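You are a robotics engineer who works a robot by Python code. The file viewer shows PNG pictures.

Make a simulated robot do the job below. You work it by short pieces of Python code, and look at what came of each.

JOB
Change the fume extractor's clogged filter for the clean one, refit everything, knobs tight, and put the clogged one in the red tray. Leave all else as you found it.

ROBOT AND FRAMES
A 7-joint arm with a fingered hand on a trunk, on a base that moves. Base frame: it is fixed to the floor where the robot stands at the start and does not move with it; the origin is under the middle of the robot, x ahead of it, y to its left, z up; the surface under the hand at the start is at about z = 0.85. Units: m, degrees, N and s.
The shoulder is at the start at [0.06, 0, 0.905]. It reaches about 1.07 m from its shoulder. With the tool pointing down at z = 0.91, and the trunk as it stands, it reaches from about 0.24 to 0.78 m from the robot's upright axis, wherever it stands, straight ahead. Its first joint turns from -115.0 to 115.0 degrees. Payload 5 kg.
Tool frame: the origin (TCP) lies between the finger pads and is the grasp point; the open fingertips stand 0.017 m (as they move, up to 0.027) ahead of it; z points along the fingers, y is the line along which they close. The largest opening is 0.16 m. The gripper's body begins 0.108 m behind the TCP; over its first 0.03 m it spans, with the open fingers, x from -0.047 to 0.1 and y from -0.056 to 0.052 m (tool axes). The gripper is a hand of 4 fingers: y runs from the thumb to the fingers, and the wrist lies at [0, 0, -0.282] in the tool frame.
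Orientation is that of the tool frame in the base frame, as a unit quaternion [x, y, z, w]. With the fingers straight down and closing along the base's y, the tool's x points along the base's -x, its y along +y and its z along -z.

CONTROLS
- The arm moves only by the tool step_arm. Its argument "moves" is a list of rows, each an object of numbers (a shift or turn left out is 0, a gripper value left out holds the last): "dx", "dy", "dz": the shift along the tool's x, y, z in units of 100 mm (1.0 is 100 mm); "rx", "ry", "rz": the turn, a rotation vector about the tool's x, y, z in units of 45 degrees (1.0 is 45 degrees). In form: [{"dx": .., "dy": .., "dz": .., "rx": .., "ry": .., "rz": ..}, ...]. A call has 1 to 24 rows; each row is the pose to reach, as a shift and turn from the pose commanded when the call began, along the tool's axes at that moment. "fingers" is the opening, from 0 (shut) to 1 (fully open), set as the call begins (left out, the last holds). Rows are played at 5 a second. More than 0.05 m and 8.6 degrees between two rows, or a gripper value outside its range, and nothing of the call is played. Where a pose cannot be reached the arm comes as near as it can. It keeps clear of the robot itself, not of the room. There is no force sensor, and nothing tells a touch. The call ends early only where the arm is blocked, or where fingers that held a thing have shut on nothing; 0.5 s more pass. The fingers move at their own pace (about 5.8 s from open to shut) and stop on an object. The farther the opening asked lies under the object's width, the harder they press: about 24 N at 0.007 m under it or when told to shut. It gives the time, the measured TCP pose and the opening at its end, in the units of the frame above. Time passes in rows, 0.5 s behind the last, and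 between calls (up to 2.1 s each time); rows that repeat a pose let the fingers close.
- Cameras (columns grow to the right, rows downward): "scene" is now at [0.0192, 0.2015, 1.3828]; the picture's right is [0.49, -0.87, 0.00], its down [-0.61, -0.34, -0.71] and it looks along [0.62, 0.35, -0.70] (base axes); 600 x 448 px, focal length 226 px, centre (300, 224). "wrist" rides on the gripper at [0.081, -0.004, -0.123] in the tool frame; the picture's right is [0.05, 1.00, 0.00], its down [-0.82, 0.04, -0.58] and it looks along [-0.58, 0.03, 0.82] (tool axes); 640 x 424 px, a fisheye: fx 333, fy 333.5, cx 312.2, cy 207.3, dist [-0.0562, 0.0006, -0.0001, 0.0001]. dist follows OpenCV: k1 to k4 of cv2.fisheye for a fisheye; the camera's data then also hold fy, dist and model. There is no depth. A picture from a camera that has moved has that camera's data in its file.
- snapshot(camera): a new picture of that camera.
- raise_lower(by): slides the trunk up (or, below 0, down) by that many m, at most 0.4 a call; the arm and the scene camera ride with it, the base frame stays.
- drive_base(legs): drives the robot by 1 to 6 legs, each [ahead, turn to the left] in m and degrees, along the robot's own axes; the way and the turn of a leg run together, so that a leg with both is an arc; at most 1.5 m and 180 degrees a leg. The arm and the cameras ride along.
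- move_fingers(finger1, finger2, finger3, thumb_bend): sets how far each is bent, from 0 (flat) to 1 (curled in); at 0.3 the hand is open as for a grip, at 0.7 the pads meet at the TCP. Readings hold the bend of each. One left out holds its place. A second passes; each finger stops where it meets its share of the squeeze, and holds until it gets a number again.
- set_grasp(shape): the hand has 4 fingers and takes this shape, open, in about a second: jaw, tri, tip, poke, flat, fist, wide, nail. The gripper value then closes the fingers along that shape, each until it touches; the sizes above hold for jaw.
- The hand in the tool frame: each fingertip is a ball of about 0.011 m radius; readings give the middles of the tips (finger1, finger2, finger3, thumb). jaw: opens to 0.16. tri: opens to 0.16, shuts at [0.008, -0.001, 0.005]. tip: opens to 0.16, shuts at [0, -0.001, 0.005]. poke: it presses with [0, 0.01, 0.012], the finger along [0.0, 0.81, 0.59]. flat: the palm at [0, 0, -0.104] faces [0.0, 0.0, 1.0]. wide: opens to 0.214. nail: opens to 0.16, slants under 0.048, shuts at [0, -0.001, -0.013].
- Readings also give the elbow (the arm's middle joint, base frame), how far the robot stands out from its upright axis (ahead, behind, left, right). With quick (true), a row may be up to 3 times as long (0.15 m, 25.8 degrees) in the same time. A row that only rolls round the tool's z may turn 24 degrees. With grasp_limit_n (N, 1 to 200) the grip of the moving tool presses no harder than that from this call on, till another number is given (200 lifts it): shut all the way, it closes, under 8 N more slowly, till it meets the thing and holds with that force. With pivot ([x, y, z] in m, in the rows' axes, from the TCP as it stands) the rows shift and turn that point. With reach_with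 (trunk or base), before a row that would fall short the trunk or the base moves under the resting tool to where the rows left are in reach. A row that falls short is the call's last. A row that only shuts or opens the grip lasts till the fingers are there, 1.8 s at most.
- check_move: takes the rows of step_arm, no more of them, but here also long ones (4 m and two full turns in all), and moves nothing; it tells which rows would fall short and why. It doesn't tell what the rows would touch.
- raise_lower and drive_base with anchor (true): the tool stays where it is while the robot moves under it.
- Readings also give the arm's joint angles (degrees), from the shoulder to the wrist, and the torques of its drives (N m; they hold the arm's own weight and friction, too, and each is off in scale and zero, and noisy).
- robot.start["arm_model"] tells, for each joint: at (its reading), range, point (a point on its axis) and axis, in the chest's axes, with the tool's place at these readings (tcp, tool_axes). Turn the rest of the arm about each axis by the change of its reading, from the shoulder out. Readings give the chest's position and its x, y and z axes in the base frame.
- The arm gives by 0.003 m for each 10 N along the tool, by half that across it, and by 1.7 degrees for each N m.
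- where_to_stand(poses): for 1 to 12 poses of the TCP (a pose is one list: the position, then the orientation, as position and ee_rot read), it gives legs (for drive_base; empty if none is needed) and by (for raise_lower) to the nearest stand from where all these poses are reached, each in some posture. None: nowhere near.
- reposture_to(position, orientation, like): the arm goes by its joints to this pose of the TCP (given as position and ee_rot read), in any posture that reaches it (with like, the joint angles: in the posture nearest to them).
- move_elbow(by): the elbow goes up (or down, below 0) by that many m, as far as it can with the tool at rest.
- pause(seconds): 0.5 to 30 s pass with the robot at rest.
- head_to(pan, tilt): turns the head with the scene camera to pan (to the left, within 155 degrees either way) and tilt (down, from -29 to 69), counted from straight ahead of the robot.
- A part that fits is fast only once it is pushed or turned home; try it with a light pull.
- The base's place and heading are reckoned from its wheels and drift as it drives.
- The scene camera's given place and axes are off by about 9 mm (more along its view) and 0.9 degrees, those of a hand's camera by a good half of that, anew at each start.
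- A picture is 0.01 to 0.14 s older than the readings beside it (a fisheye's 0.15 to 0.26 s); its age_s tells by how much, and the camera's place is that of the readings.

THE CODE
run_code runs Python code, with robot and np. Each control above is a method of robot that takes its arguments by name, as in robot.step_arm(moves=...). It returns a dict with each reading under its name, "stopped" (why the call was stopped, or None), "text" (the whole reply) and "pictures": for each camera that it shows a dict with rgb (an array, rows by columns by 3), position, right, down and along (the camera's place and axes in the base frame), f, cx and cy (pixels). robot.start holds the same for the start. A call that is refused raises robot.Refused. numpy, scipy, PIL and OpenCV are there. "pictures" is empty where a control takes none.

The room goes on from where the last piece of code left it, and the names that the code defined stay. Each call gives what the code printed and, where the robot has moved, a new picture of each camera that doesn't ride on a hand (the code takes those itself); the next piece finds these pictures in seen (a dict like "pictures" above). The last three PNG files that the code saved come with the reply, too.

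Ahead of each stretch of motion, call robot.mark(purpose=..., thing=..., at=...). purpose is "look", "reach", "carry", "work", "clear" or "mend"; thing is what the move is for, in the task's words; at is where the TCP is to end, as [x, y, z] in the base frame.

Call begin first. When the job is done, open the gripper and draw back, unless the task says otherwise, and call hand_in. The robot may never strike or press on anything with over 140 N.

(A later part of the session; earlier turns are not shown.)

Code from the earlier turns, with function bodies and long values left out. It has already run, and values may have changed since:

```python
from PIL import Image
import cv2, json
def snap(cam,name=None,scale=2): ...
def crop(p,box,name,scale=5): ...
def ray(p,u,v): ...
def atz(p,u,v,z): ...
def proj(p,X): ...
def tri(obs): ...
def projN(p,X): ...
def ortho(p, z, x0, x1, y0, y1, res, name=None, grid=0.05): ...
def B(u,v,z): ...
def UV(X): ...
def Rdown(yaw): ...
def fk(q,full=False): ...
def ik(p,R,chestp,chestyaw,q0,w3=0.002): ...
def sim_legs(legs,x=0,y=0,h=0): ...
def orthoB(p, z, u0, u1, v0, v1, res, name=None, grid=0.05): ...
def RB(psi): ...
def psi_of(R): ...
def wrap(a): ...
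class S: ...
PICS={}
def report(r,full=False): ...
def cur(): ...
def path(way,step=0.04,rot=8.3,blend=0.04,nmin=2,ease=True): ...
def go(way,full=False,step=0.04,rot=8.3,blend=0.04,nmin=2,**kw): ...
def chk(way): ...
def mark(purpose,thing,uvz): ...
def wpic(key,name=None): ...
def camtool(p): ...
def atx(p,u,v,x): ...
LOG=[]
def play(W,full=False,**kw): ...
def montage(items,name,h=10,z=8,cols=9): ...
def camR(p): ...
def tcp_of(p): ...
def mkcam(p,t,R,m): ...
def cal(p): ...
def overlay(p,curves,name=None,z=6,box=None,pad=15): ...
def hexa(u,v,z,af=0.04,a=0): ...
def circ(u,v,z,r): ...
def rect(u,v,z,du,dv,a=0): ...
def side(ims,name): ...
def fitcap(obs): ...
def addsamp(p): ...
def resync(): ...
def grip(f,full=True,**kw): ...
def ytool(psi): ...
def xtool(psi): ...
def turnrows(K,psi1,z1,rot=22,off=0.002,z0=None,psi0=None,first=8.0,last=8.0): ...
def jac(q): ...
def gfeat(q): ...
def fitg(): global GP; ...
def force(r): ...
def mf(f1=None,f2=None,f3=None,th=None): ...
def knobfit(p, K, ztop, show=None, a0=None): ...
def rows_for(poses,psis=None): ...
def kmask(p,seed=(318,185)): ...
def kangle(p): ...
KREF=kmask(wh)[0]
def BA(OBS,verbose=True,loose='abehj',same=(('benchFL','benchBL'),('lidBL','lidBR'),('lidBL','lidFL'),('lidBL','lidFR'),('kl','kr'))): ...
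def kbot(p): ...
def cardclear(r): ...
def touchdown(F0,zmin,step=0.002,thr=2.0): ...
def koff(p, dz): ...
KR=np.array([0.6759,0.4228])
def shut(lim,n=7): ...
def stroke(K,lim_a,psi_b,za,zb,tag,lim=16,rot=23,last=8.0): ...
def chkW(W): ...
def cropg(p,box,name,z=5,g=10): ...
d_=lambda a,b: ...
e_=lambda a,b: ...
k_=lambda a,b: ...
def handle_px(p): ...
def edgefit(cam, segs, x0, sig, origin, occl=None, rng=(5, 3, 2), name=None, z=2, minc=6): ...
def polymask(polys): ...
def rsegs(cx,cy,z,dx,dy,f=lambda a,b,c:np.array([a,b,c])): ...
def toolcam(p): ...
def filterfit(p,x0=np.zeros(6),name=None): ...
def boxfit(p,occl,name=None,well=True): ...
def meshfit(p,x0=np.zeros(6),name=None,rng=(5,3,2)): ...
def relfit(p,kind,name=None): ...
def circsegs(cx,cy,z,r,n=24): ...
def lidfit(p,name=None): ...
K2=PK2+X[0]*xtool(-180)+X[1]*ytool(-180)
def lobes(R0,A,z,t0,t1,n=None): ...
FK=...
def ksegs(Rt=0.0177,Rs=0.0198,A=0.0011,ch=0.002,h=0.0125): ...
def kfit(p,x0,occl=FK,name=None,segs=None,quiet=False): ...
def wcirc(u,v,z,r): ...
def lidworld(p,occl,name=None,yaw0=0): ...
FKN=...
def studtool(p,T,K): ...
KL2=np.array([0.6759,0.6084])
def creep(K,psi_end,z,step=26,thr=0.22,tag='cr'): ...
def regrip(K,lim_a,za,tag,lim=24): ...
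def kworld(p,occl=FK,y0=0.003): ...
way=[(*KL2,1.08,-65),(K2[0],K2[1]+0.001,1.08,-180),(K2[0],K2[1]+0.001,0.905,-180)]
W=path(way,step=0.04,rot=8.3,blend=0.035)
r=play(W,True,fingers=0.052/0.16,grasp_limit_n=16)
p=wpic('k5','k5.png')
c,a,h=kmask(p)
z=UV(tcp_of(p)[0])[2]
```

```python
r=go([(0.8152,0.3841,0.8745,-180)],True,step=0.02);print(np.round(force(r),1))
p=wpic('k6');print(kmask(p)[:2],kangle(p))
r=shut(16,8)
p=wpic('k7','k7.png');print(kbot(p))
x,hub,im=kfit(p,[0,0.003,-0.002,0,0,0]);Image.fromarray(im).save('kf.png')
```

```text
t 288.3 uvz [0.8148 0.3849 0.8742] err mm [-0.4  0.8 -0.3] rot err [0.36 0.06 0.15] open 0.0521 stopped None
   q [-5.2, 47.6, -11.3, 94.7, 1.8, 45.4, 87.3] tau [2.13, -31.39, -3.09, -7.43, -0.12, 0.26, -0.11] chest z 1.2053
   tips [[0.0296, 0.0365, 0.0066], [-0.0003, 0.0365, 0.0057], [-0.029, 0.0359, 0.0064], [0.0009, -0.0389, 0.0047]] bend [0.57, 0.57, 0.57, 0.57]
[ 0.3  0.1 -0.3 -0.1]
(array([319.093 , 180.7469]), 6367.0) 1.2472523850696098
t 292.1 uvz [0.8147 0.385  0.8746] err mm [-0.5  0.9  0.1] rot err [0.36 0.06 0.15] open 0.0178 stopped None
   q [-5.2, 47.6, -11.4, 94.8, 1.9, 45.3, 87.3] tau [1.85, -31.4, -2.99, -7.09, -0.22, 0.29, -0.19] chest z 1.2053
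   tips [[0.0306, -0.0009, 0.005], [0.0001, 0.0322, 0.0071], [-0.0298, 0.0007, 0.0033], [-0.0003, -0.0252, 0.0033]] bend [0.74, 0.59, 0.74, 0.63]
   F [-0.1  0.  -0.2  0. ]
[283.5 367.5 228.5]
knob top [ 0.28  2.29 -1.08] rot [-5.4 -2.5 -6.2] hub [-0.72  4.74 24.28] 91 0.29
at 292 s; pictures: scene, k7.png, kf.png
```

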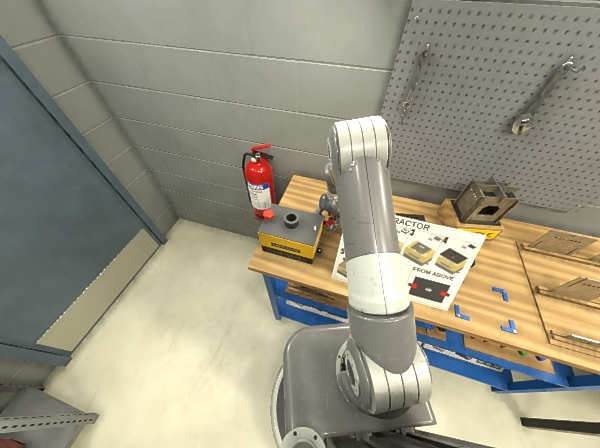

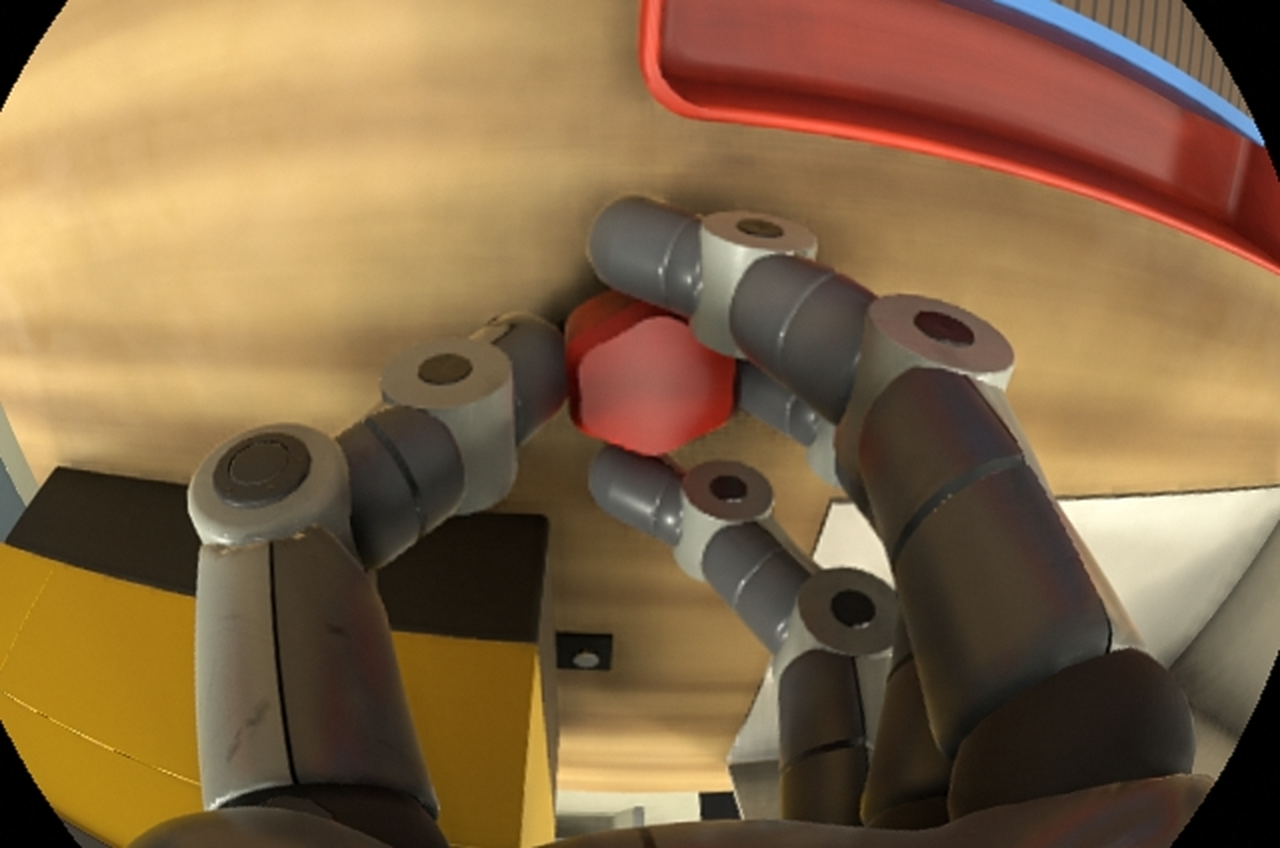

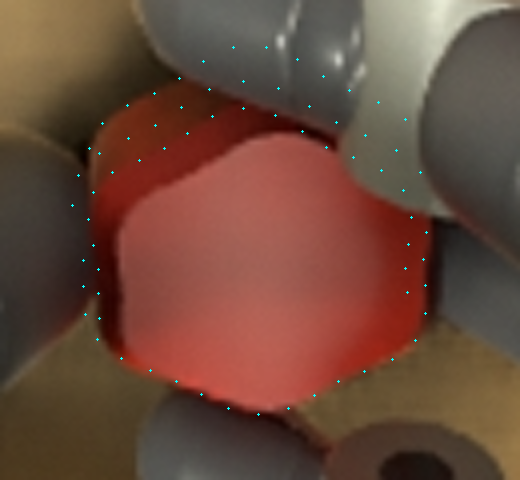

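```python
p=wpic('k7')
ks=['m2','n2','o3','p3','k7']
for k in ks:
    q=PICS[k];t,R=tcp_of(q);print(k,np.round(UV(t),4),round(psi_of(R),1),kbot(q),q['tips'])
ims=[cv2.resize(PICS[k]['rgb'][125:245,260:390],None,fx=3,fy=3,interpolation=cv2.INTER_CUBIC) for k in ks[1:]]
Image.fromarray(np.hstack(ims)).save('cmp.png')
PS=100
A=np.array(KR)-0.0038*ytool(PS)
way=[(0.8152,0.3841,1.02,-180),(0.80,0.40,1.08,-150),(A[0],A[1]+0.01,1.08,60),(*A,1.043,PS)]
W=path(way,step=0.032,rot=22,blend=0.03);print(np.round(W,3));chkW(W)
print(xtool(-180),xtool(-90),xtool(0),xtool(90))
```

```text
m2 [0.8232 0.4762 0.8731] -179.9 [276.5 366.5 230.5] [[0.0293, 0.0373, 0.0067], [-0.0004, 0.0357, 0.0064], [-0.0301, 0.0366, 0.0077], [-0.0005, -0.038, 0.0039]]
n2 [0.8232 0.4762 0.8734] -179.9 [288.5 375.5 231.5] [[0.0305, 0.0026, 0.0036], [-0.0001, 0.034, 0.007], [-0.0298, 0.0011, 0.0029], [-0.0001, -0.0243, 0.0027]]
o3 [0.6789 0.6101 1.0425] 120.0 [275.5 374.5 231.5] [[0.0296, 0.0013, 0.0038], [0.0001, 0.0315, 0.0063], [-0.0293, 0.0, 0.0023], [-0.0003, -0.0256, 0.0041]]
p3 [0.68   0.6108 1.0285] 119.9 [273.5 374.5 231.5] [[0.0296, 0.0013, 0.0038], [0.0001, 0.0315, 0.0063], [-0.0293, 0.0, 0.0023], [-0.0003, -0.0256, 0.0041]]
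k7 [0.8149 0.3845 0.8746] -180.0 [283.5 367.5 227.5] [[0.0306, -0.0009, 0.005], [0.0001, 0.0322, 0.0071], [-0.0298, 0.0007, 0.0033], [-0.0003, -0.0252, 0.0033]]
[[   0.815    0.384    0.89  -180.   ]
 [   0.815    0.384    0.922 -180.   ]
 [   0.815    0.384    0.953 -180.   ]
 [   0.815    0.384    0.984 -180.   ]
 [   0.814    0.385    1.015 -177.382]
 [   0.809    0.391    1.046 -167.058]
 [   0.798    0.398    1.069 -147.744]
 [   0.786    0.403    1.077 -126.201]
 [   0.774    0.407    1.08  -104.658]
 [   0.762    0.411    1.08   -83.115]
 [   0.749    0.414    1.08   -61.572]
 [   0.737    0.418    1.08   -40.029]
 [   0.725    0.421    1.08   -18.486]
 [   0.712    0.424    1.08     3.057]
 [   0.7      0.428    1.08    24.6  ]
 [   0.69     0.43     1.077   46.143]
 [   0.682    0.43     1.07    67.686]
 [   0.68     0.426    1.053   89.229]
 [   0.68     0.423    1.043  100.   ]]
19 every row is in reach
[1. 0.] [-0.  1.] [-1. -0.] [-0. -1.]
at 292 s; pictures: scene, cmp.png
```

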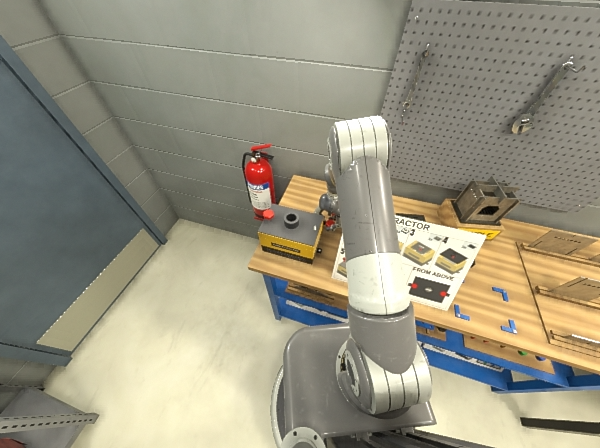

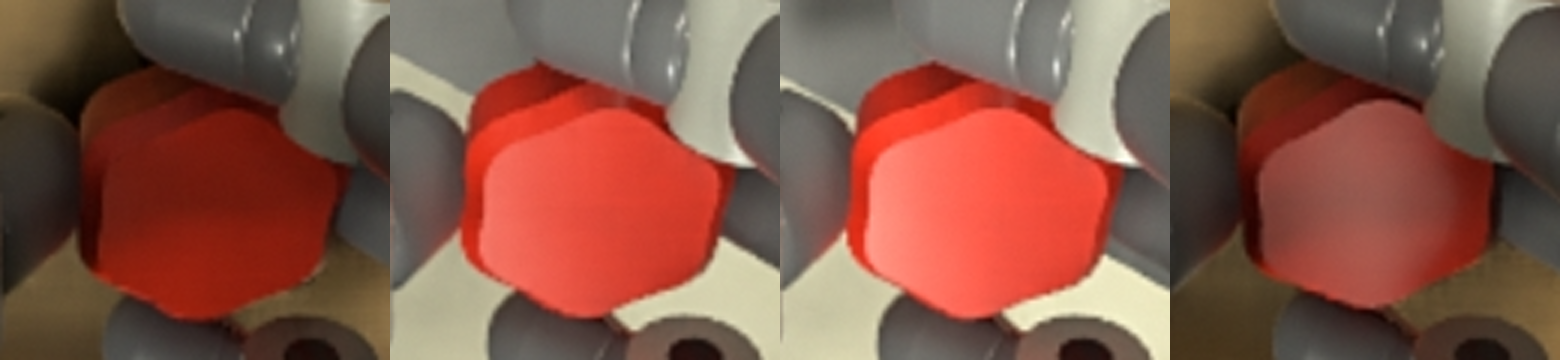

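```python
mark('carry','right knob',(*A,1.017))
r=play(W,True,quick=True);print(np.round(force(r),1))
p=wpic('k8');p=wpic('k8','k8.png');print(kbot(p))
x,hub,im=kfit(p,[0,0.003,-0.002,0,0,0]);Image.fromarray(im).save('kf.png')
T=lidworld(p,FKN);print('stud in tool',studtool(p,T,(0.6755,0.423)))
```

```text
t 296.4 uvz [0.6794 0.4227 1.0423] err mm [-0.3 -0.8 -0.7] rot err [0.03 0.32 0.03] open 0.0178 stopped None
   q [27.5, 23.1, 40.2, 113.8, -34.7, 58.4, -160.4] tau [1.89, -21.0, 1.07, -8.12, -0.15, 0.43, -0.09] chest z 1.205
   tips [[0.0306, -0.0009, 0.005], [0.0008, 0.0309, 0.0064], [-0.0298, 0.0007, 0.0033], [0.0002, -0.0259, 0.0025]] bend [0.73, 0.6, 0.74, 0.63]
[ 0.  -1.   0.  -0.1]
[276.5 370.5 227.5]
knob top [ 1.04  4.01 -3.06] rot [ 2.2  1.7 -3.4] hub [ 1.76  3.03 22.41] 102 0.26
lid [ 0.85 -2.92  3.77] [ 0.04  0.01 -0.33] 275 0.5
stud in tool [ 2.0375  3.1588 33.4808]
at 296 s; pictures: scene, k8.png, kf.png
```

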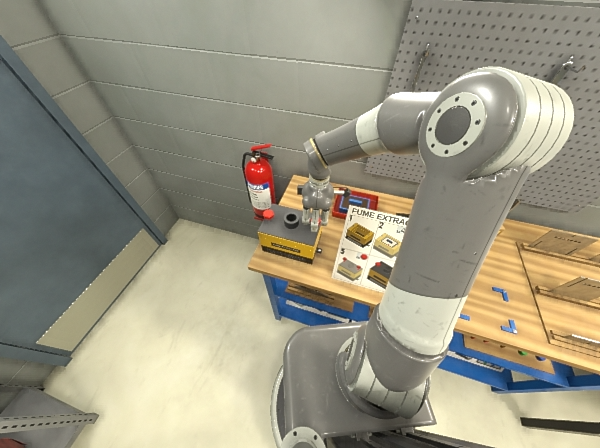

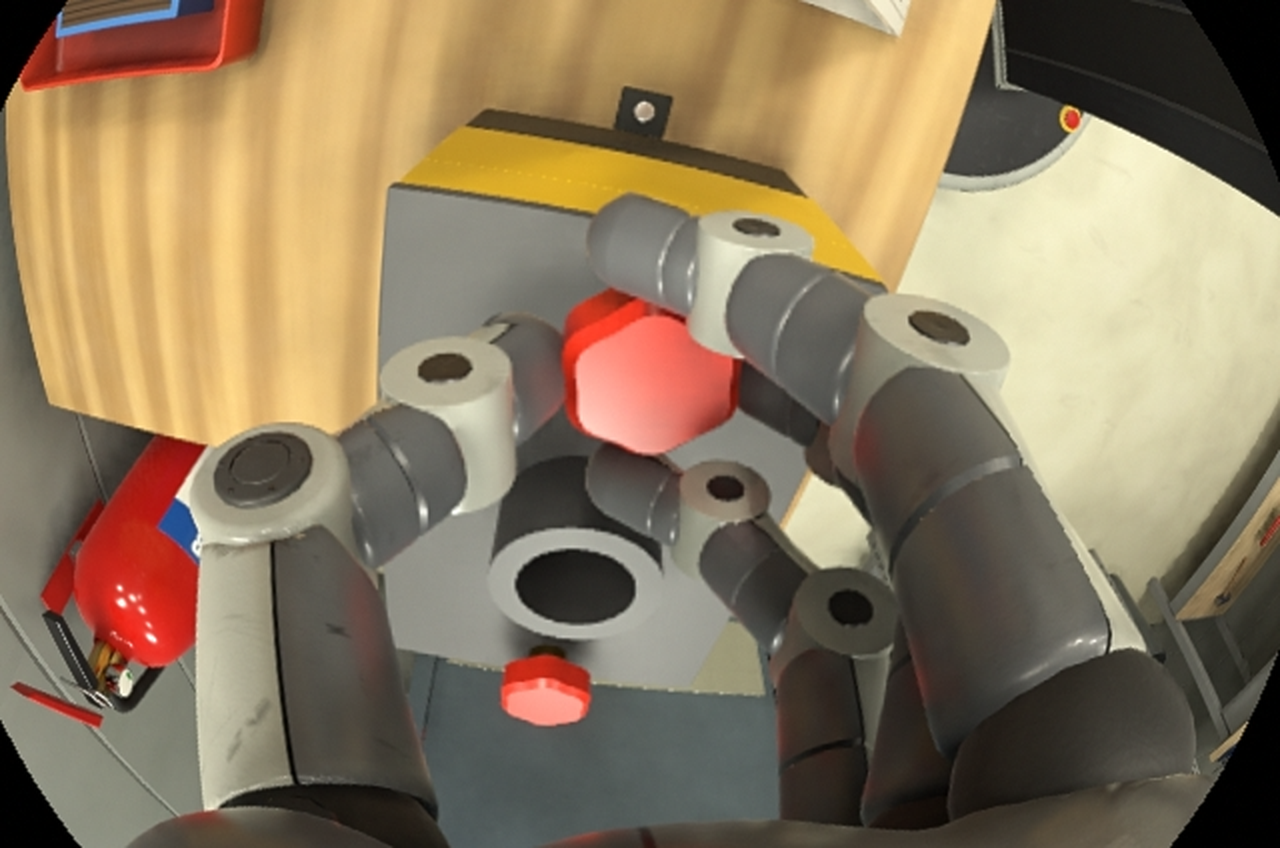

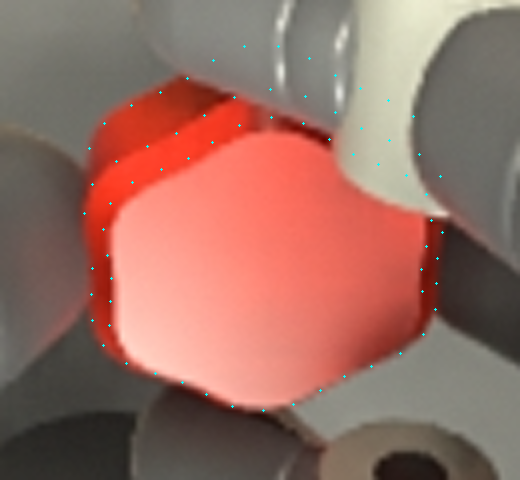

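```python
def kup(p,occl,y0):
    x,n,e=edgefit(toolcam(p),ksegs(),np.array([0,y0,-0.002,0,0,0]),[.003,.003,.003,.02,.02,.3],(0,0,0),occl,rng=(2.5,2,1.5,1.5),minc=4)
    return np.round(x[:3]*1000,2),np.round(np.degrees(x[3:]),1),n,round(e,2)
for k in ['u','R2o','R4o']:
    q=PICS[k];T=lidworld(q,FKN);print(k,UV(tcp_of(q)[0]),'stud',studtool(q,T,(0.6755,0.423)),'knob',kup(q,None,0),'nominal',studtool(q,lambda a:a,(0.6755,0.423)),koff(q,0.006)[1])
q=PICS['k8'];T=lidworld(q,FKN,name='lidfit.png');print('k8',UV(tcp_of(q)[0]),studtool(q,T,(0.6755,0.423)),kup(q,FK,0.003),'nominal',studtool(q,lambda a:a,(0.6755,0.423)))
for k in ['o3','p3','q3']:
    q=PICS[k];T=lidworld(q,FKN);print(k,UV(tcp_of(q)[0]),'stud',studtool(q,T,(0.6755,0.608)),'knob',kup(q,FK,0.003),'nominal',studtool(q,lambda a:a,(0.6755,0.608)))
```

```text
lid [ 1.02 -2.02  0.64] [-0.1  -0.08 -0.58] 250 0.47
u [0.6767 0.4227 1.0154] stud [1.4088 0.977  9.7811] knob (array([ 0.87,  0.01, -2.64]), array([ 0.4,  0.9, -0.1]), 164, 0.37) nominal [-0.809   0.8613 10.4288] [0.0008 0.    ]
lid [ 0.92 -2.97  3.02] [-0.15 -0.11 -0.9 ] 279 0.49
R2o [0.676  0.4222 1.0159] stud [ 2.1319 -0.0501  7.8563] knob (array([ 1.65, -0.42, -4.73]), array([0.2, 1. , 0.6]), 158, 0.28) nominal [-0.9021  0.3393 10.8783] [ 0.0003 -0.0002]
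lid [ 0.37 -2.92  3.07] [-0.21 -0.14 -0.95] 276 0.5
R4o [0.6751 0.4225 1.0185] stud [ 2.5125 -0.2924 10.4642] knob (array([ 2.03, -0.46, -4.79]), array([ 0.5,  1.7, -1.1]), 160, 0.35) nominal [-0.3604 -0.4357 13.5418] [ 0.0008 -0.0004]
lid [ 0.85 -2.92  3.77] [ 0.04  0.01 -0.33] 275 0.5
k8 [0.6793 0.4226 1.0422] [ 2.0375  3.1588 33.4808] (array([ 0.81,  3.99, -2.68]), array([ 1.7,  1.4, -3.7]), 101, 0.25) nominal [-0.9751  3.4692 37.2569]
lid [2.26 1.95 0.62] [-0.   -0.02 -0.24] 200 0.24
o3 [0.6789 0.6101 1.0425] stud [-0.5331  0.9267 36.8528] knob (array([ 4.24,  3.34, -8.34]), array([-1.9, -1.1,  1.2]), 82, 0.34) nominal [ 0.0508  3.8494 37.488 ]
lid [1.4  0.52 0.13] [ 0.03 -0.05 -0.21] 205 0.24
p3 [0.68   0.6108 1.0285] stud [ 0.4121  3.7539 23.3724] knob (array([ 1.72,  3.17, -5.05]), array([-3.5, -2.4, -3.9]), 85, 0.6) nominal [ 0.1874  5.2124 23.5037]
lid [1.37 0.67 0.33] [ 0.02 -0.07 -0.18] 194 0.24
q3 [0.6796 0.6106 1.0176] stud [ 0.2965  3.3148 12.2814] knob (array([ 0.27,  4.03, -4.36]), array([-1.2, -0.2,  0.9]), 92, 0.35) nominal [ 0.223   4.8219 12.6096]
at 296 s; pictures: lidfit.png
```

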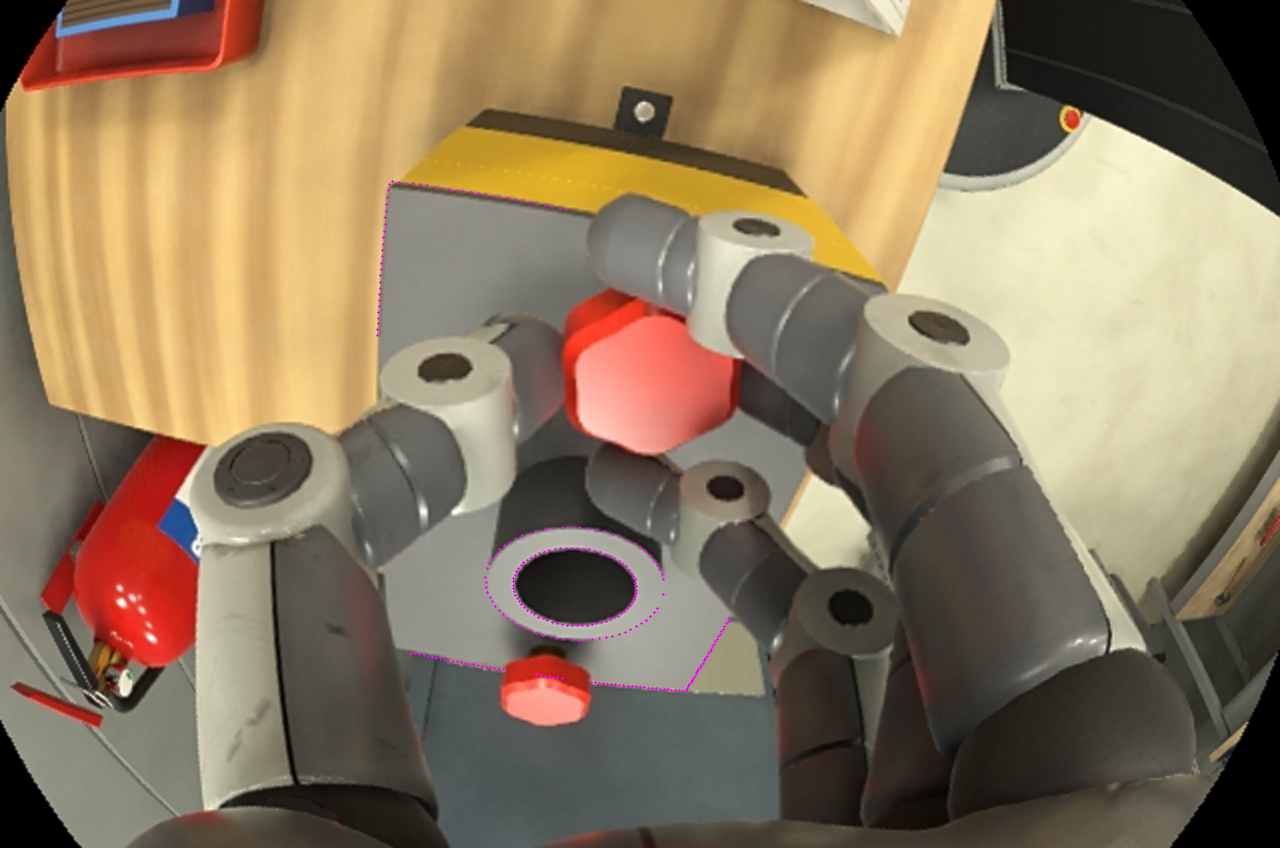

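```python
A2=A-0.0003*ytool(PS)
r=play([(*A2,z,PS) for z in (1.040,1.035,1.030)]);F=force(r);print(np.round(F,1))
p=wpic('k9');p=wpic('k9');print(kbot(p));x,hub,im=kfit(p,[0.001,0.004,-0.003,0,0,0])
if F[2]>-2.5:
    r=play([(*A2,z,PS) for z in (1.026,1.022,1.018)],True);F=force(r);print(np.round(F,1))
    p=wpic('k10');p=wpic('k10','k10.png');print(kbot(p));x,hub,im=kfit(p,[0.001,0.004,-0.003,0,0,0])
T=lidworld(p,FKN);print('stud in tool',studtool(p,T,(0.6755,0.423)))
Image.fromarray(im).save('kf.png')
```

```text
t 297.5 uvz [0.6782 0.4244 1.0294] err mm [-1.8  0.9 -0.6] rot err [0.03 0.32 0.29] open 0.0178 stopped None
   q [26.9, 24.3, 39.6, 114.4, -35.4, 56.5, -159.1] tau [2.99, -19.74, 1.64, -8.19, -0.43, 0.62, -0.03] chest z 1.205
[ 0.2 -1.7 -0.3 -0.1]
[274.5 370.5 228.5]
knob top [ 1.22  3.97 -3.09] rot [ 2.6  0.8 -3.3] hub [ 1.53  2.79 22.39] 104 0.31
t 298.3 uvz [0.6797 0.4245 1.02  ] err mm [-0.2  1.   2. ] rot err [0.03 0.32 0.29] open 0.0177 stopped None
   q [26.3, 25.5, 39.0, 114.6, -36.0, 55.3, -157.8] tau [1.14, -18.57, 0.78, -6.97, -0.31, 0.33, -0.08] chest z 1.2051
   tips [[0.0306, -0.0009, 0.005], [0.0008, 0.0309, 0.0064], [-0.0298, 0.0007, 0.0033], [-0.0002, -0.0262, 0.0041]] bend [0.74, 0.6, 0.74, 0.63]
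[ 0.8 -0.5 -5.8 -0.1]
[275.5 370.5 227.5]
knob top [ 0.68  3.37 -3.54] rot [ 0.9  3.  -2.5] hub [ 2.    2.95 21.92] 122 0.47
lid [ 1.39 -3.51  3.06] [-0.16 -0.11 -0.77] 271 0.51
stud in tool [ 3.6417  3.259  11.0473]
at 298 s; pictures: scene, k10.png, kf.png
```

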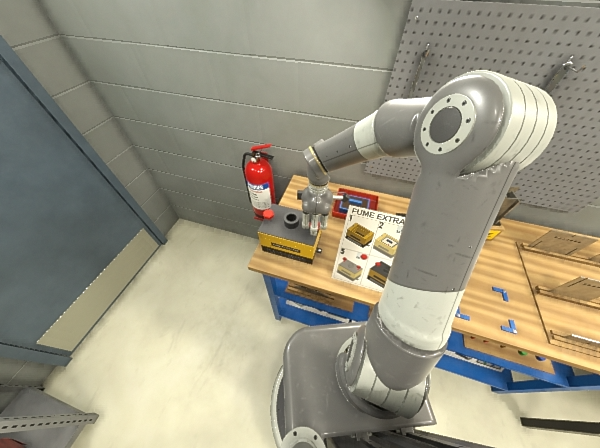

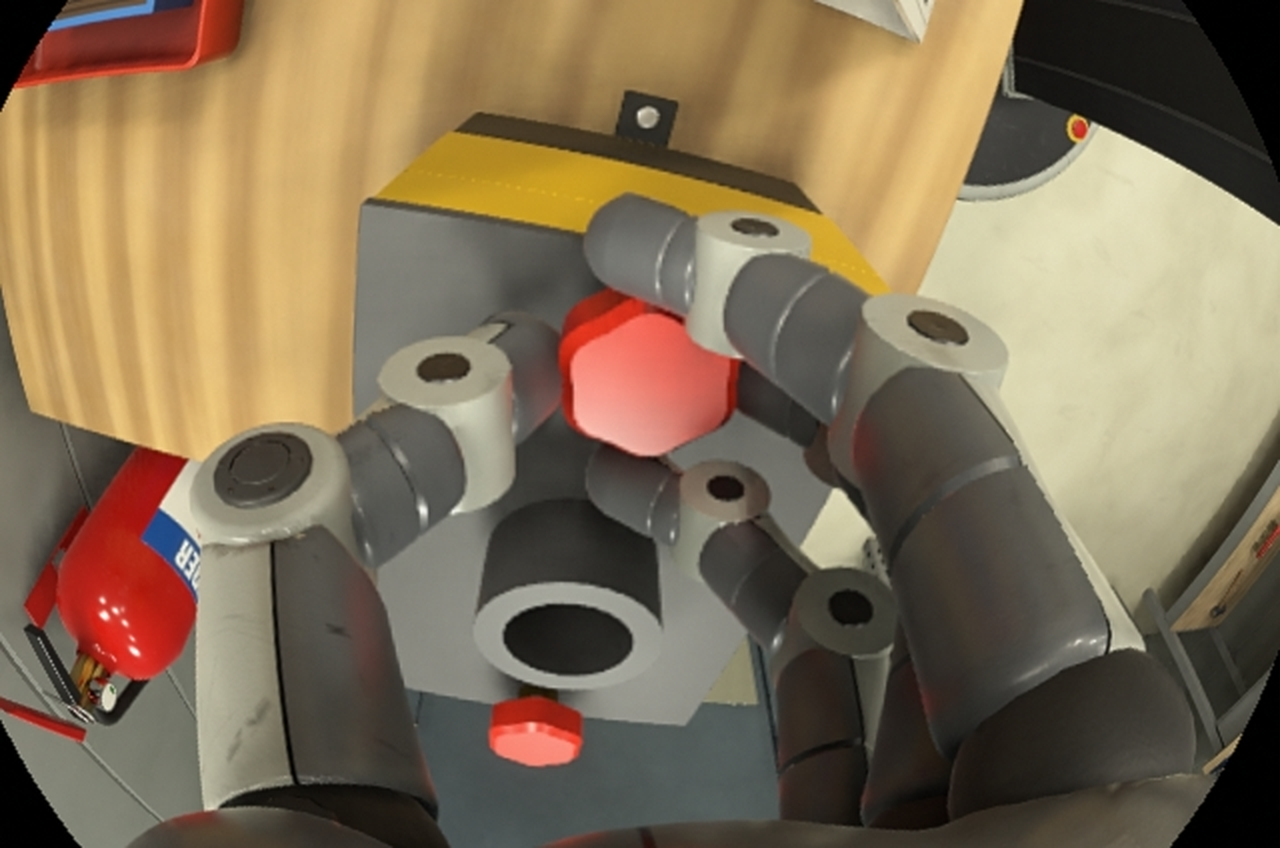

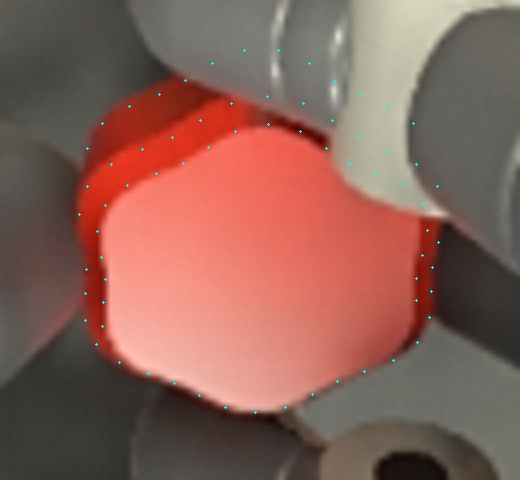

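```python
W=turnrows(KR,-250,1.017,rot=17,off=0.003)
print(np.round(W[:3],4),len(W),cur())
if chkW(W):
    mark('work','right knob',(*KR,1.016))
    r=play(W,True);print(np.round(force(r),1))
    p=wpic('k11');print(kbot(p))
    if not r['stopped']:
        c=cur();r=play([(c[0],c[1],1.0215,c[3])],True);print(np.round(force(r),1))
        p=wpic('k12');p=wpic('k12','k12.png');print(kbot(p));kworld(p)
```

```text
[[ 0.6789  0.4229  1.018  92.    ]
 [ 0.6788  0.422   1.0179 75.3   ]
 [ 0.6785  0.4212  1.0179 58.6   ]] 22 [  0.6799   0.4235   1.018  100.    ]
22 every row is in reach
t 303.1 uvz [0.68   0.4245 1.0187] err mm [1.3 0.7 1.7] rot err [0.08 0.24 0.03] open 0.0178 stopped None
   q [-34.4, 23.9, -32.6, 114.8, 3.6, 54.1, 159.4] tau [2.09, -19.61, -4.57, -6.6, -0.38, 0.31, -0.14] chest z 1.205
   tips [[0.0306, -0.0009, 0.005], [0.0, 0.0301, 0.0058], [-0.0298, 0.0007, 0.0033], [-0.0002, -0.0262, 0.0041]] bend [0.73, 0.6, 0.74, 0.63]
[ 0.  -1.2 -3.4 -0. ]
[271.5 369.5 229.5]
t 303.5 uvz [0.6794 0.425  1.02  ] err mm [ 0.6  1.2 -1.5] rot err [0.16 0.33 0.13] open 0.0177 stopped None
   q [-34.5, 23.8, -32.7, 114.8, 3.4, 54.3, 159.3] tau [2.99, -22.62, -5.33, -8.81, -0.65, 0.1, -0.28] chest z 1.2055
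   tips [[0.0306, -0.0009, 0.005], [0.0004, 0.031, 0.0061], [-0.0298, 0.0007, 0.0033], [-0.0002, -0.0262, 0.0041]] bend [0.73, 0.6, 0.74, 0.63]
[ 0.7 -2.   3.6  0.1]
[272.5 369.5 228.5]
lid [ 1.32 -3.8   4.26] [-0.11 -0.12 -0.71] 281 0.49
rel 3.6 knob angle on lid -5.6 top over lid 28.0 (107, 0.3023924038190399)
at 303 s; pictures: scene, k12.png
```

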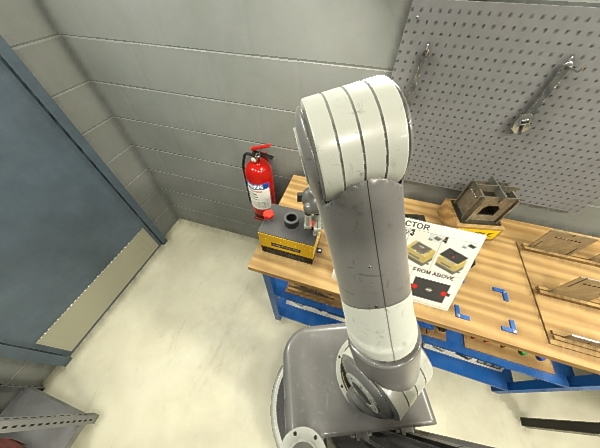

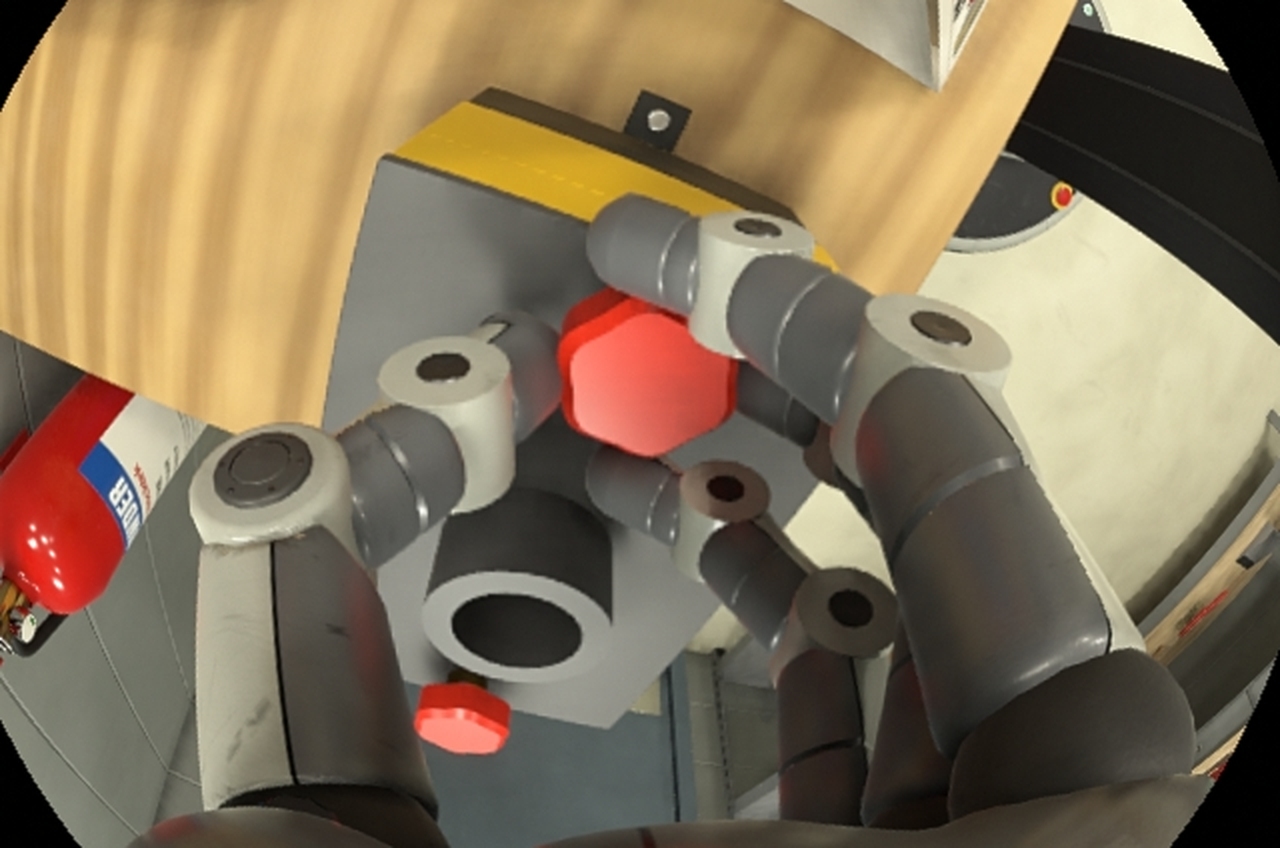

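```python
mark('work','right knob',(*KR,1.016))
n0=len(LOG)
F=stroke(KR,108,-258,1.0175,1.016,'TR2')
```

```text
t 304.7 uvz [0.6793 0.4244 1.0211] err mm [ 0.5  0.6 -0.4] rot err [0.16 0.33 0.13] open 0.0468 stopped None
   q [-34.5, 23.6, -32.8, 114.7, 3.2, 54.4, 159.3] tau [1.77, -20.31, -4.92, -8.33, -0.15, 0.23, -0.16] chest z 1.2057
   tips [[0.03, 0.0149, 0.007], [0.0005, 0.0374, 0.0057], [-0.0302, 0.0175, 0.0044], [-0.0003, -0.0391, 0.0042]] bend [0.68, 0.57, 0.67, 0.57]
   F [ 0.7 -0.2 -0.5 -0.1]
   flats -246.97280072027905 -> 53.027199279720946
t 308.2 uvz [0.6752 0.4224 1.0181] err mm [-0.7 -0.4  0.6] rot err [0.08 0.14 0.27] open 0.0547 stopped None
   q [18.5, 22.9, 29.4, 115.5, -29.4, 53.0, -115.1] tau [0.97, -21.45, 0.82, -8.55, -0.17, 0.3, -0.1] chest z 1.2065
   knob px [314.4997 183.3718] 6834.0 2.3111083484812593 F [ 0.3  0.   0.4 -0.1]
t 310.1 uvz [0.6766 0.4215 1.0181] err mm [ 0.7 -1.3  0.6] rot err [0.11 0.03 0.01] open 0.0218 stopped None
   q [18.5, 23.0, 29.2, 115.3, -29.4, 53.0, -115.0] tau [0.47, -20.58, 3.47, -6.74, 0.79, 0.89, -0.19] chest z 1.2065
   tips [[0.0296, 0.0033, 0.0036], [0.0005, 0.0295, 0.0063], [-0.0301, 0.001, 0.0027], [-0.0009, -0.0276, 0.004]] bend [0.73, 0.61, 0.74, 0.62]
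   F [-4.1  2.5  0.  -0. ]
   gripped [272.5 364.5 230.5]
t 313.5 uvz [0.6779 0.4239 1.0156] err mm [ 2.   1.1 -0.4] rot err [0.26 0.23 0.29] open 0.0198 stopped None
   q [-36.7, 24.5, -35.3, 115.3, 5.5, 53.8, 165.7] tau [1.33, -20.42, -5.1, -5.56, -0.54, 1.17, -0.14] chest z 1.2054
   tips [[0.0301, 0.0014, 0.0031], [0.0005, 0.0295, 0.0063], [-0.0296, -0.0011, 0.0026], [0.0001, -0.0266, 0.0041]] bend [0.73, 0.6, 0.74, 0.62]
   F [-3.6 -2.8  0.6 -0. ]
   tcp [0.6777 0.4232 1.0154] [270.5 367.5 230.5]
at 314 s; pictures: scene, w_end.png
```

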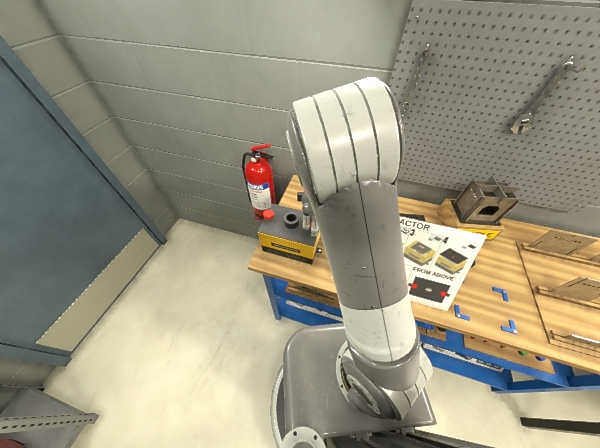

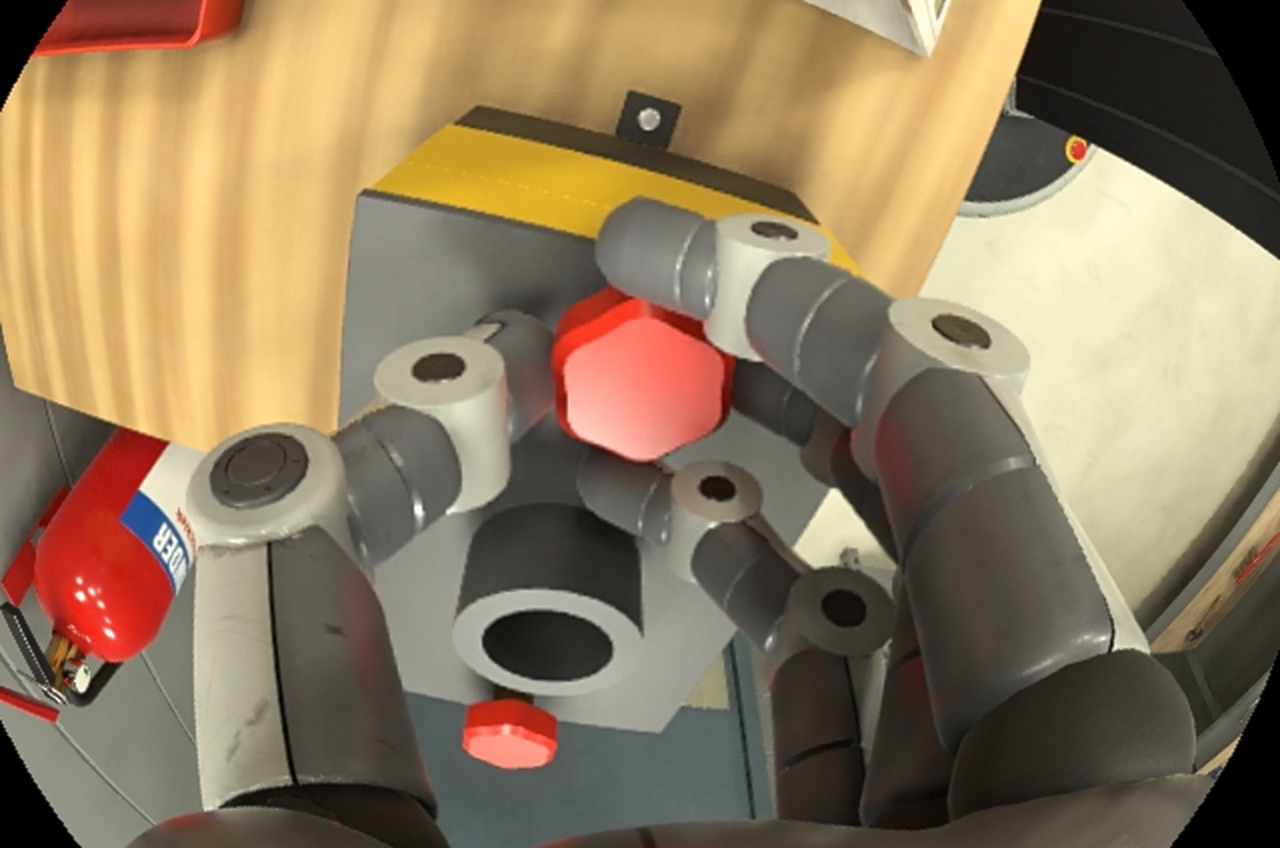

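```python
F=stroke(KR,108,-258,1.0165,1.0152,'TR3',lim=20)
print(S.last['joint torques'][6]+0.15)
p=wpic('k13');kworld(p)
```

```text
t 314.8 uvz [0.6767 0.4234 1.0155] err mm [ 0.8  0.6 -0.5] rot err [0.26 0.23 0.13] open 0.0504 stopped None
   q [-36.8, 24.3, -35.4, 115.6, 5.5, 53.6, 165.9] tau [2.14, -21.1, -4.36, -7.35, -0.24, 0.38, -0.12] chest z 1.2054
   tips [[0.0301, 0.0192, 0.0058], [-0.0007, 0.0373, 0.0061], [-0.0296, 0.0162, 0.0057], [-0.0003, -0.0393, 0.0039]] bend [0.66, 0.57, 0.68, 0.57]
   F [-0.3 -0.5 -0.3 -0. ]
   flats -255.29568192028137 -> 104.70431807971863
t 318.9 uvz [0.6752 0.4233 1.0174] err mm [-0.7  0.5  0.9] rot err [-0.16  0.17  0.46] open 0.0548 stopped None
   q [25.3, 24.9, 37.8, 115.5, -35.2, 54.2, -162.4] tau [2.32, -21.22, 1.99, -7.93, -0.17, 0.32, 0.01] chest z 1.2054
   knob px [317.8697 185.0588] 6873.0 0.9448593494572055 F [ 0.4 -0.3 -0.2 -0.2]
t 320.8 uvz [0.6772 0.4249 1.0161] err mm [ 1.3  2.1 -0.4] rot err [-0.08  0.08  0.05] open 0.0213 stopped None
   q [25.2, 25.1, 37.7, 115.3, -35.3, 54.2, -162.2] tau [2.01, -19.94, 2.66, -5.94, 0.21, 1.46, -0.11] chest z 1.2054
   tips [[0.0301, 0.0014, 0.0033], [0.0, 0.0306, 0.0057], [-0.0297, 0.0007, 0.0023], [0.0002, -0.0274, 0.003]] bend [0.73, 0.6, 0.74, 0.62]
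   F [-4.2 -1.7  0.6 -0.1]
   gripped [269.5 367.5 231.5]
t 324.8 uvz [0.6785 0.4237 1.0143] err mm [ 2.6  0.9 -0.9] rot err [0.25 0.07 0.45] open 0.0203 stopped None
   q [-38.3, 25.1, -37.3, 115.4, 7.1, 53.8, 164.3] tau [1.86, -19.96, -4.8, -5.64, -0.66, 1.32, -0.11] chest z 1.2055
   tips [[0.0296, 0.0008, 0.0027], [0.0, 0.0306, 0.0057], [-0.0307, 0.0, 0.0015], [-0.0005, -0.027, 0.0034]] bend [0.74, 0.6, 0.74, 0.62]
   F [-4.1 -3.   0.8 -0. ]
   tcp [0.6781 0.4236 1.014 ] [269.5 368.5 231.5]
0.039999999999999994
lid [ 1.48 -4.22  3.13] [-0.03  0.03 -1.55] 156 0.7
rel 3.5 knob angle on lid -12.6 top over lid 23.1 (111, 0.23908774351607734)
at 325 s; pictures: scene, w_end.png
```

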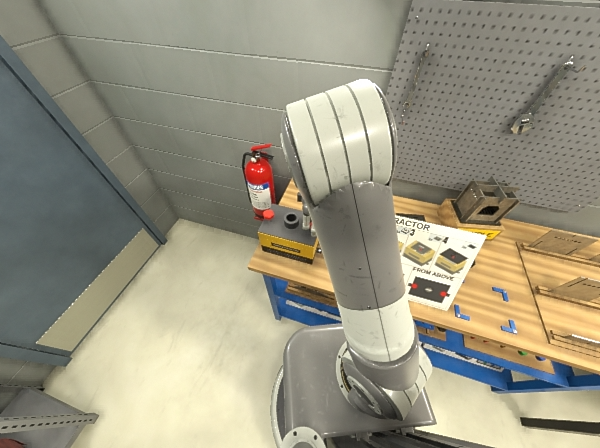

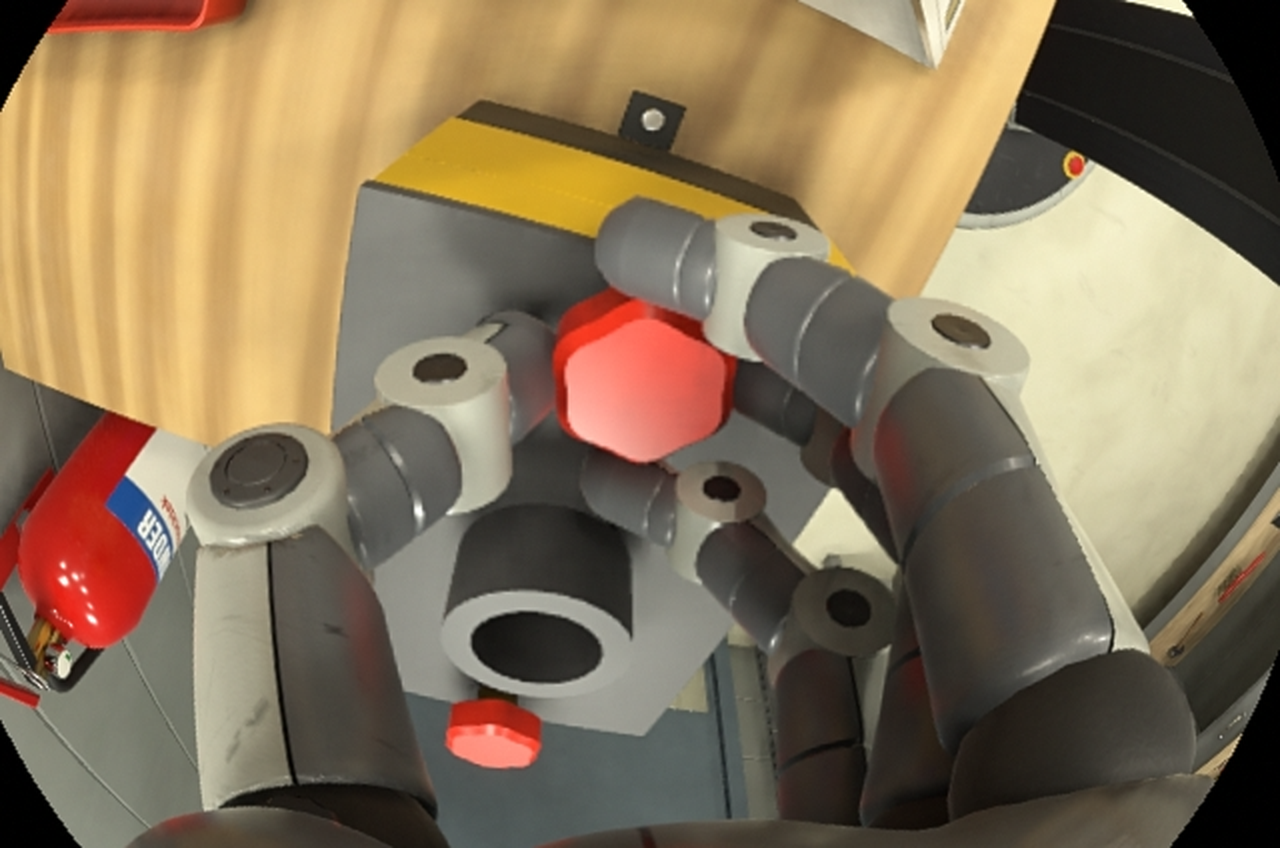

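```python
ok=regrip(KR,50,1.0155,'TR4')
if ok:
    P0=S.psi
    r=play(turnrows(KR,P0-90,1.015,off=0,rot=20,last=10));t7=r['joint torques'][6]+0.15;print('tau7',round(t7,2),np.round(force(r),1))
    if t7<0.25:
        print(creep(KR,P0-240,1.015,step=30,thr=0.25))
    p=wpic('k14');p=wpic('k14','k14.png');kworld(p);print(kbot(p),P0-S.psi)
```

```text
t 326.0 uvz [0.6768 0.4229 1.0148] err mm [ 0.9  0.1 -0.4] rot err [0.25 0.07 0.45] open 0.0538 stopped None
   q [-38.5, 24.9, -37.4, 115.7, 7.0, 53.7, 164.4] tau [1.87, -20.01, -5.4, -7.93, -0.18, 0.3, -0.12] chest z 1.2054
   tips [[0.0297, 0.0218, 0.0057], [-0.0006, 0.0371, 0.0068], [-0.0297, 0.022, 0.0062], [-0.0004, -0.0392, 0.0042]] bend [0.64, 0.57, 0.64, 0.57]
   F [ 0.4 -0.5 -0.4 -0.1]
   flats -255.52257925021928 -> 44.47742074978072
t 329.5 uvz [0.6774 0.4238 1.0148] err mm [ 1.5  1.  -0.7] rot err [-0.05  0.22  0.39] open 0.0552 stopped None
   q [14.4, 22.5, 24.7, 115.5, -26.8, 52.1, -108.2] tau [1.43, -21.46, 0.65, -8.16, -0.13, 0.41, -0.2] chest z 1.2054
   knob px [314.3802 183.8045] 6840.0 0.7405323359530929
t 331.5 uvz [0.6784 0.4208 1.0141] err mm [ 2.5 -2.  -1.4] rot err [0.11 0.02 0.08] open 0.0224 stopped None
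   q [14.6, 22.6, 24.5, 115.4, -26.7, 52.0, -108.2] tau [-0.6, -21.91, 3.81, -7.22, 0.83, 0.78, -0.22] chest z 1.2053
   tips [[0.03, 0.0017, 0.0033], [0.0003, 0.0306, 0.0053], [-0.0294, -0.0017, 0.0016], [-0.0002, -0.027, 0.0025]] bend [0.73, 0.6, 0.75, 0.62]
   F [-4.2  3.6  1.6  0.1]
t 333.1 uvz [0.6754 0.4205 1.0155] err mm [-0.5 -2.3  0.5] rot err [-0.1   0.06 -0.02] open 0.0211 stopped None
   q [-0.8, 20.7, 6.8, 116.0, -17.0, 50.8, -25.8] tau [-1.82, -24.65, 2.89, -10.76, 1.4, -0.28, -0.17] chest z 1.2052
tau7 -0.02 [-0.5  8.4  3.3 -0.1]
t 334.0 uvz [0.6728 0.4208 1.0144] err mm [-3.1 -2.  -0.6] rot err [-0.32  0.01  0.17] open 0.0209 stopped None
   q [-6.0, 20.5, 0.9, 116.1, -14.0, 50.7, 1.6] tau [0.15, -24.14, 0.25, -11.3, 0.59, -0.75, 0.07] chest z 1.2052
   psi -75.5 tau7 0.22 F [ 3.21  5.51  1.5  -0.23]
t 335.1 uvz [0.6717 0.4208 1.014 ] err mm [-4.2 -2.  -1. ] rot err [-0.26 -0.    0.52] open 0.0179 stopped None
   q [-11.3, 20.7, -5.0, 116.2, -11.0, 50.6, 29.0] tau [1.65, -25.52, -2.23, -12.78, -0.06, -1.37, 0.18] chest z 1.2056
   psi -105.5 tau7 0.33 F [ 6.69  3.22  3.38 -0.3 ]
True
lid [ 0.04 -0.82  3.57] [-0.03  0.09 -1.37] 126 0.28
rel 19.0 knob angle on lid -24.7 top over lid 23.5 (116, 0.29282608495670504)
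[275.5 370.5 231.5] 150.0
at 335 s; pictures: scene, k14.png
```

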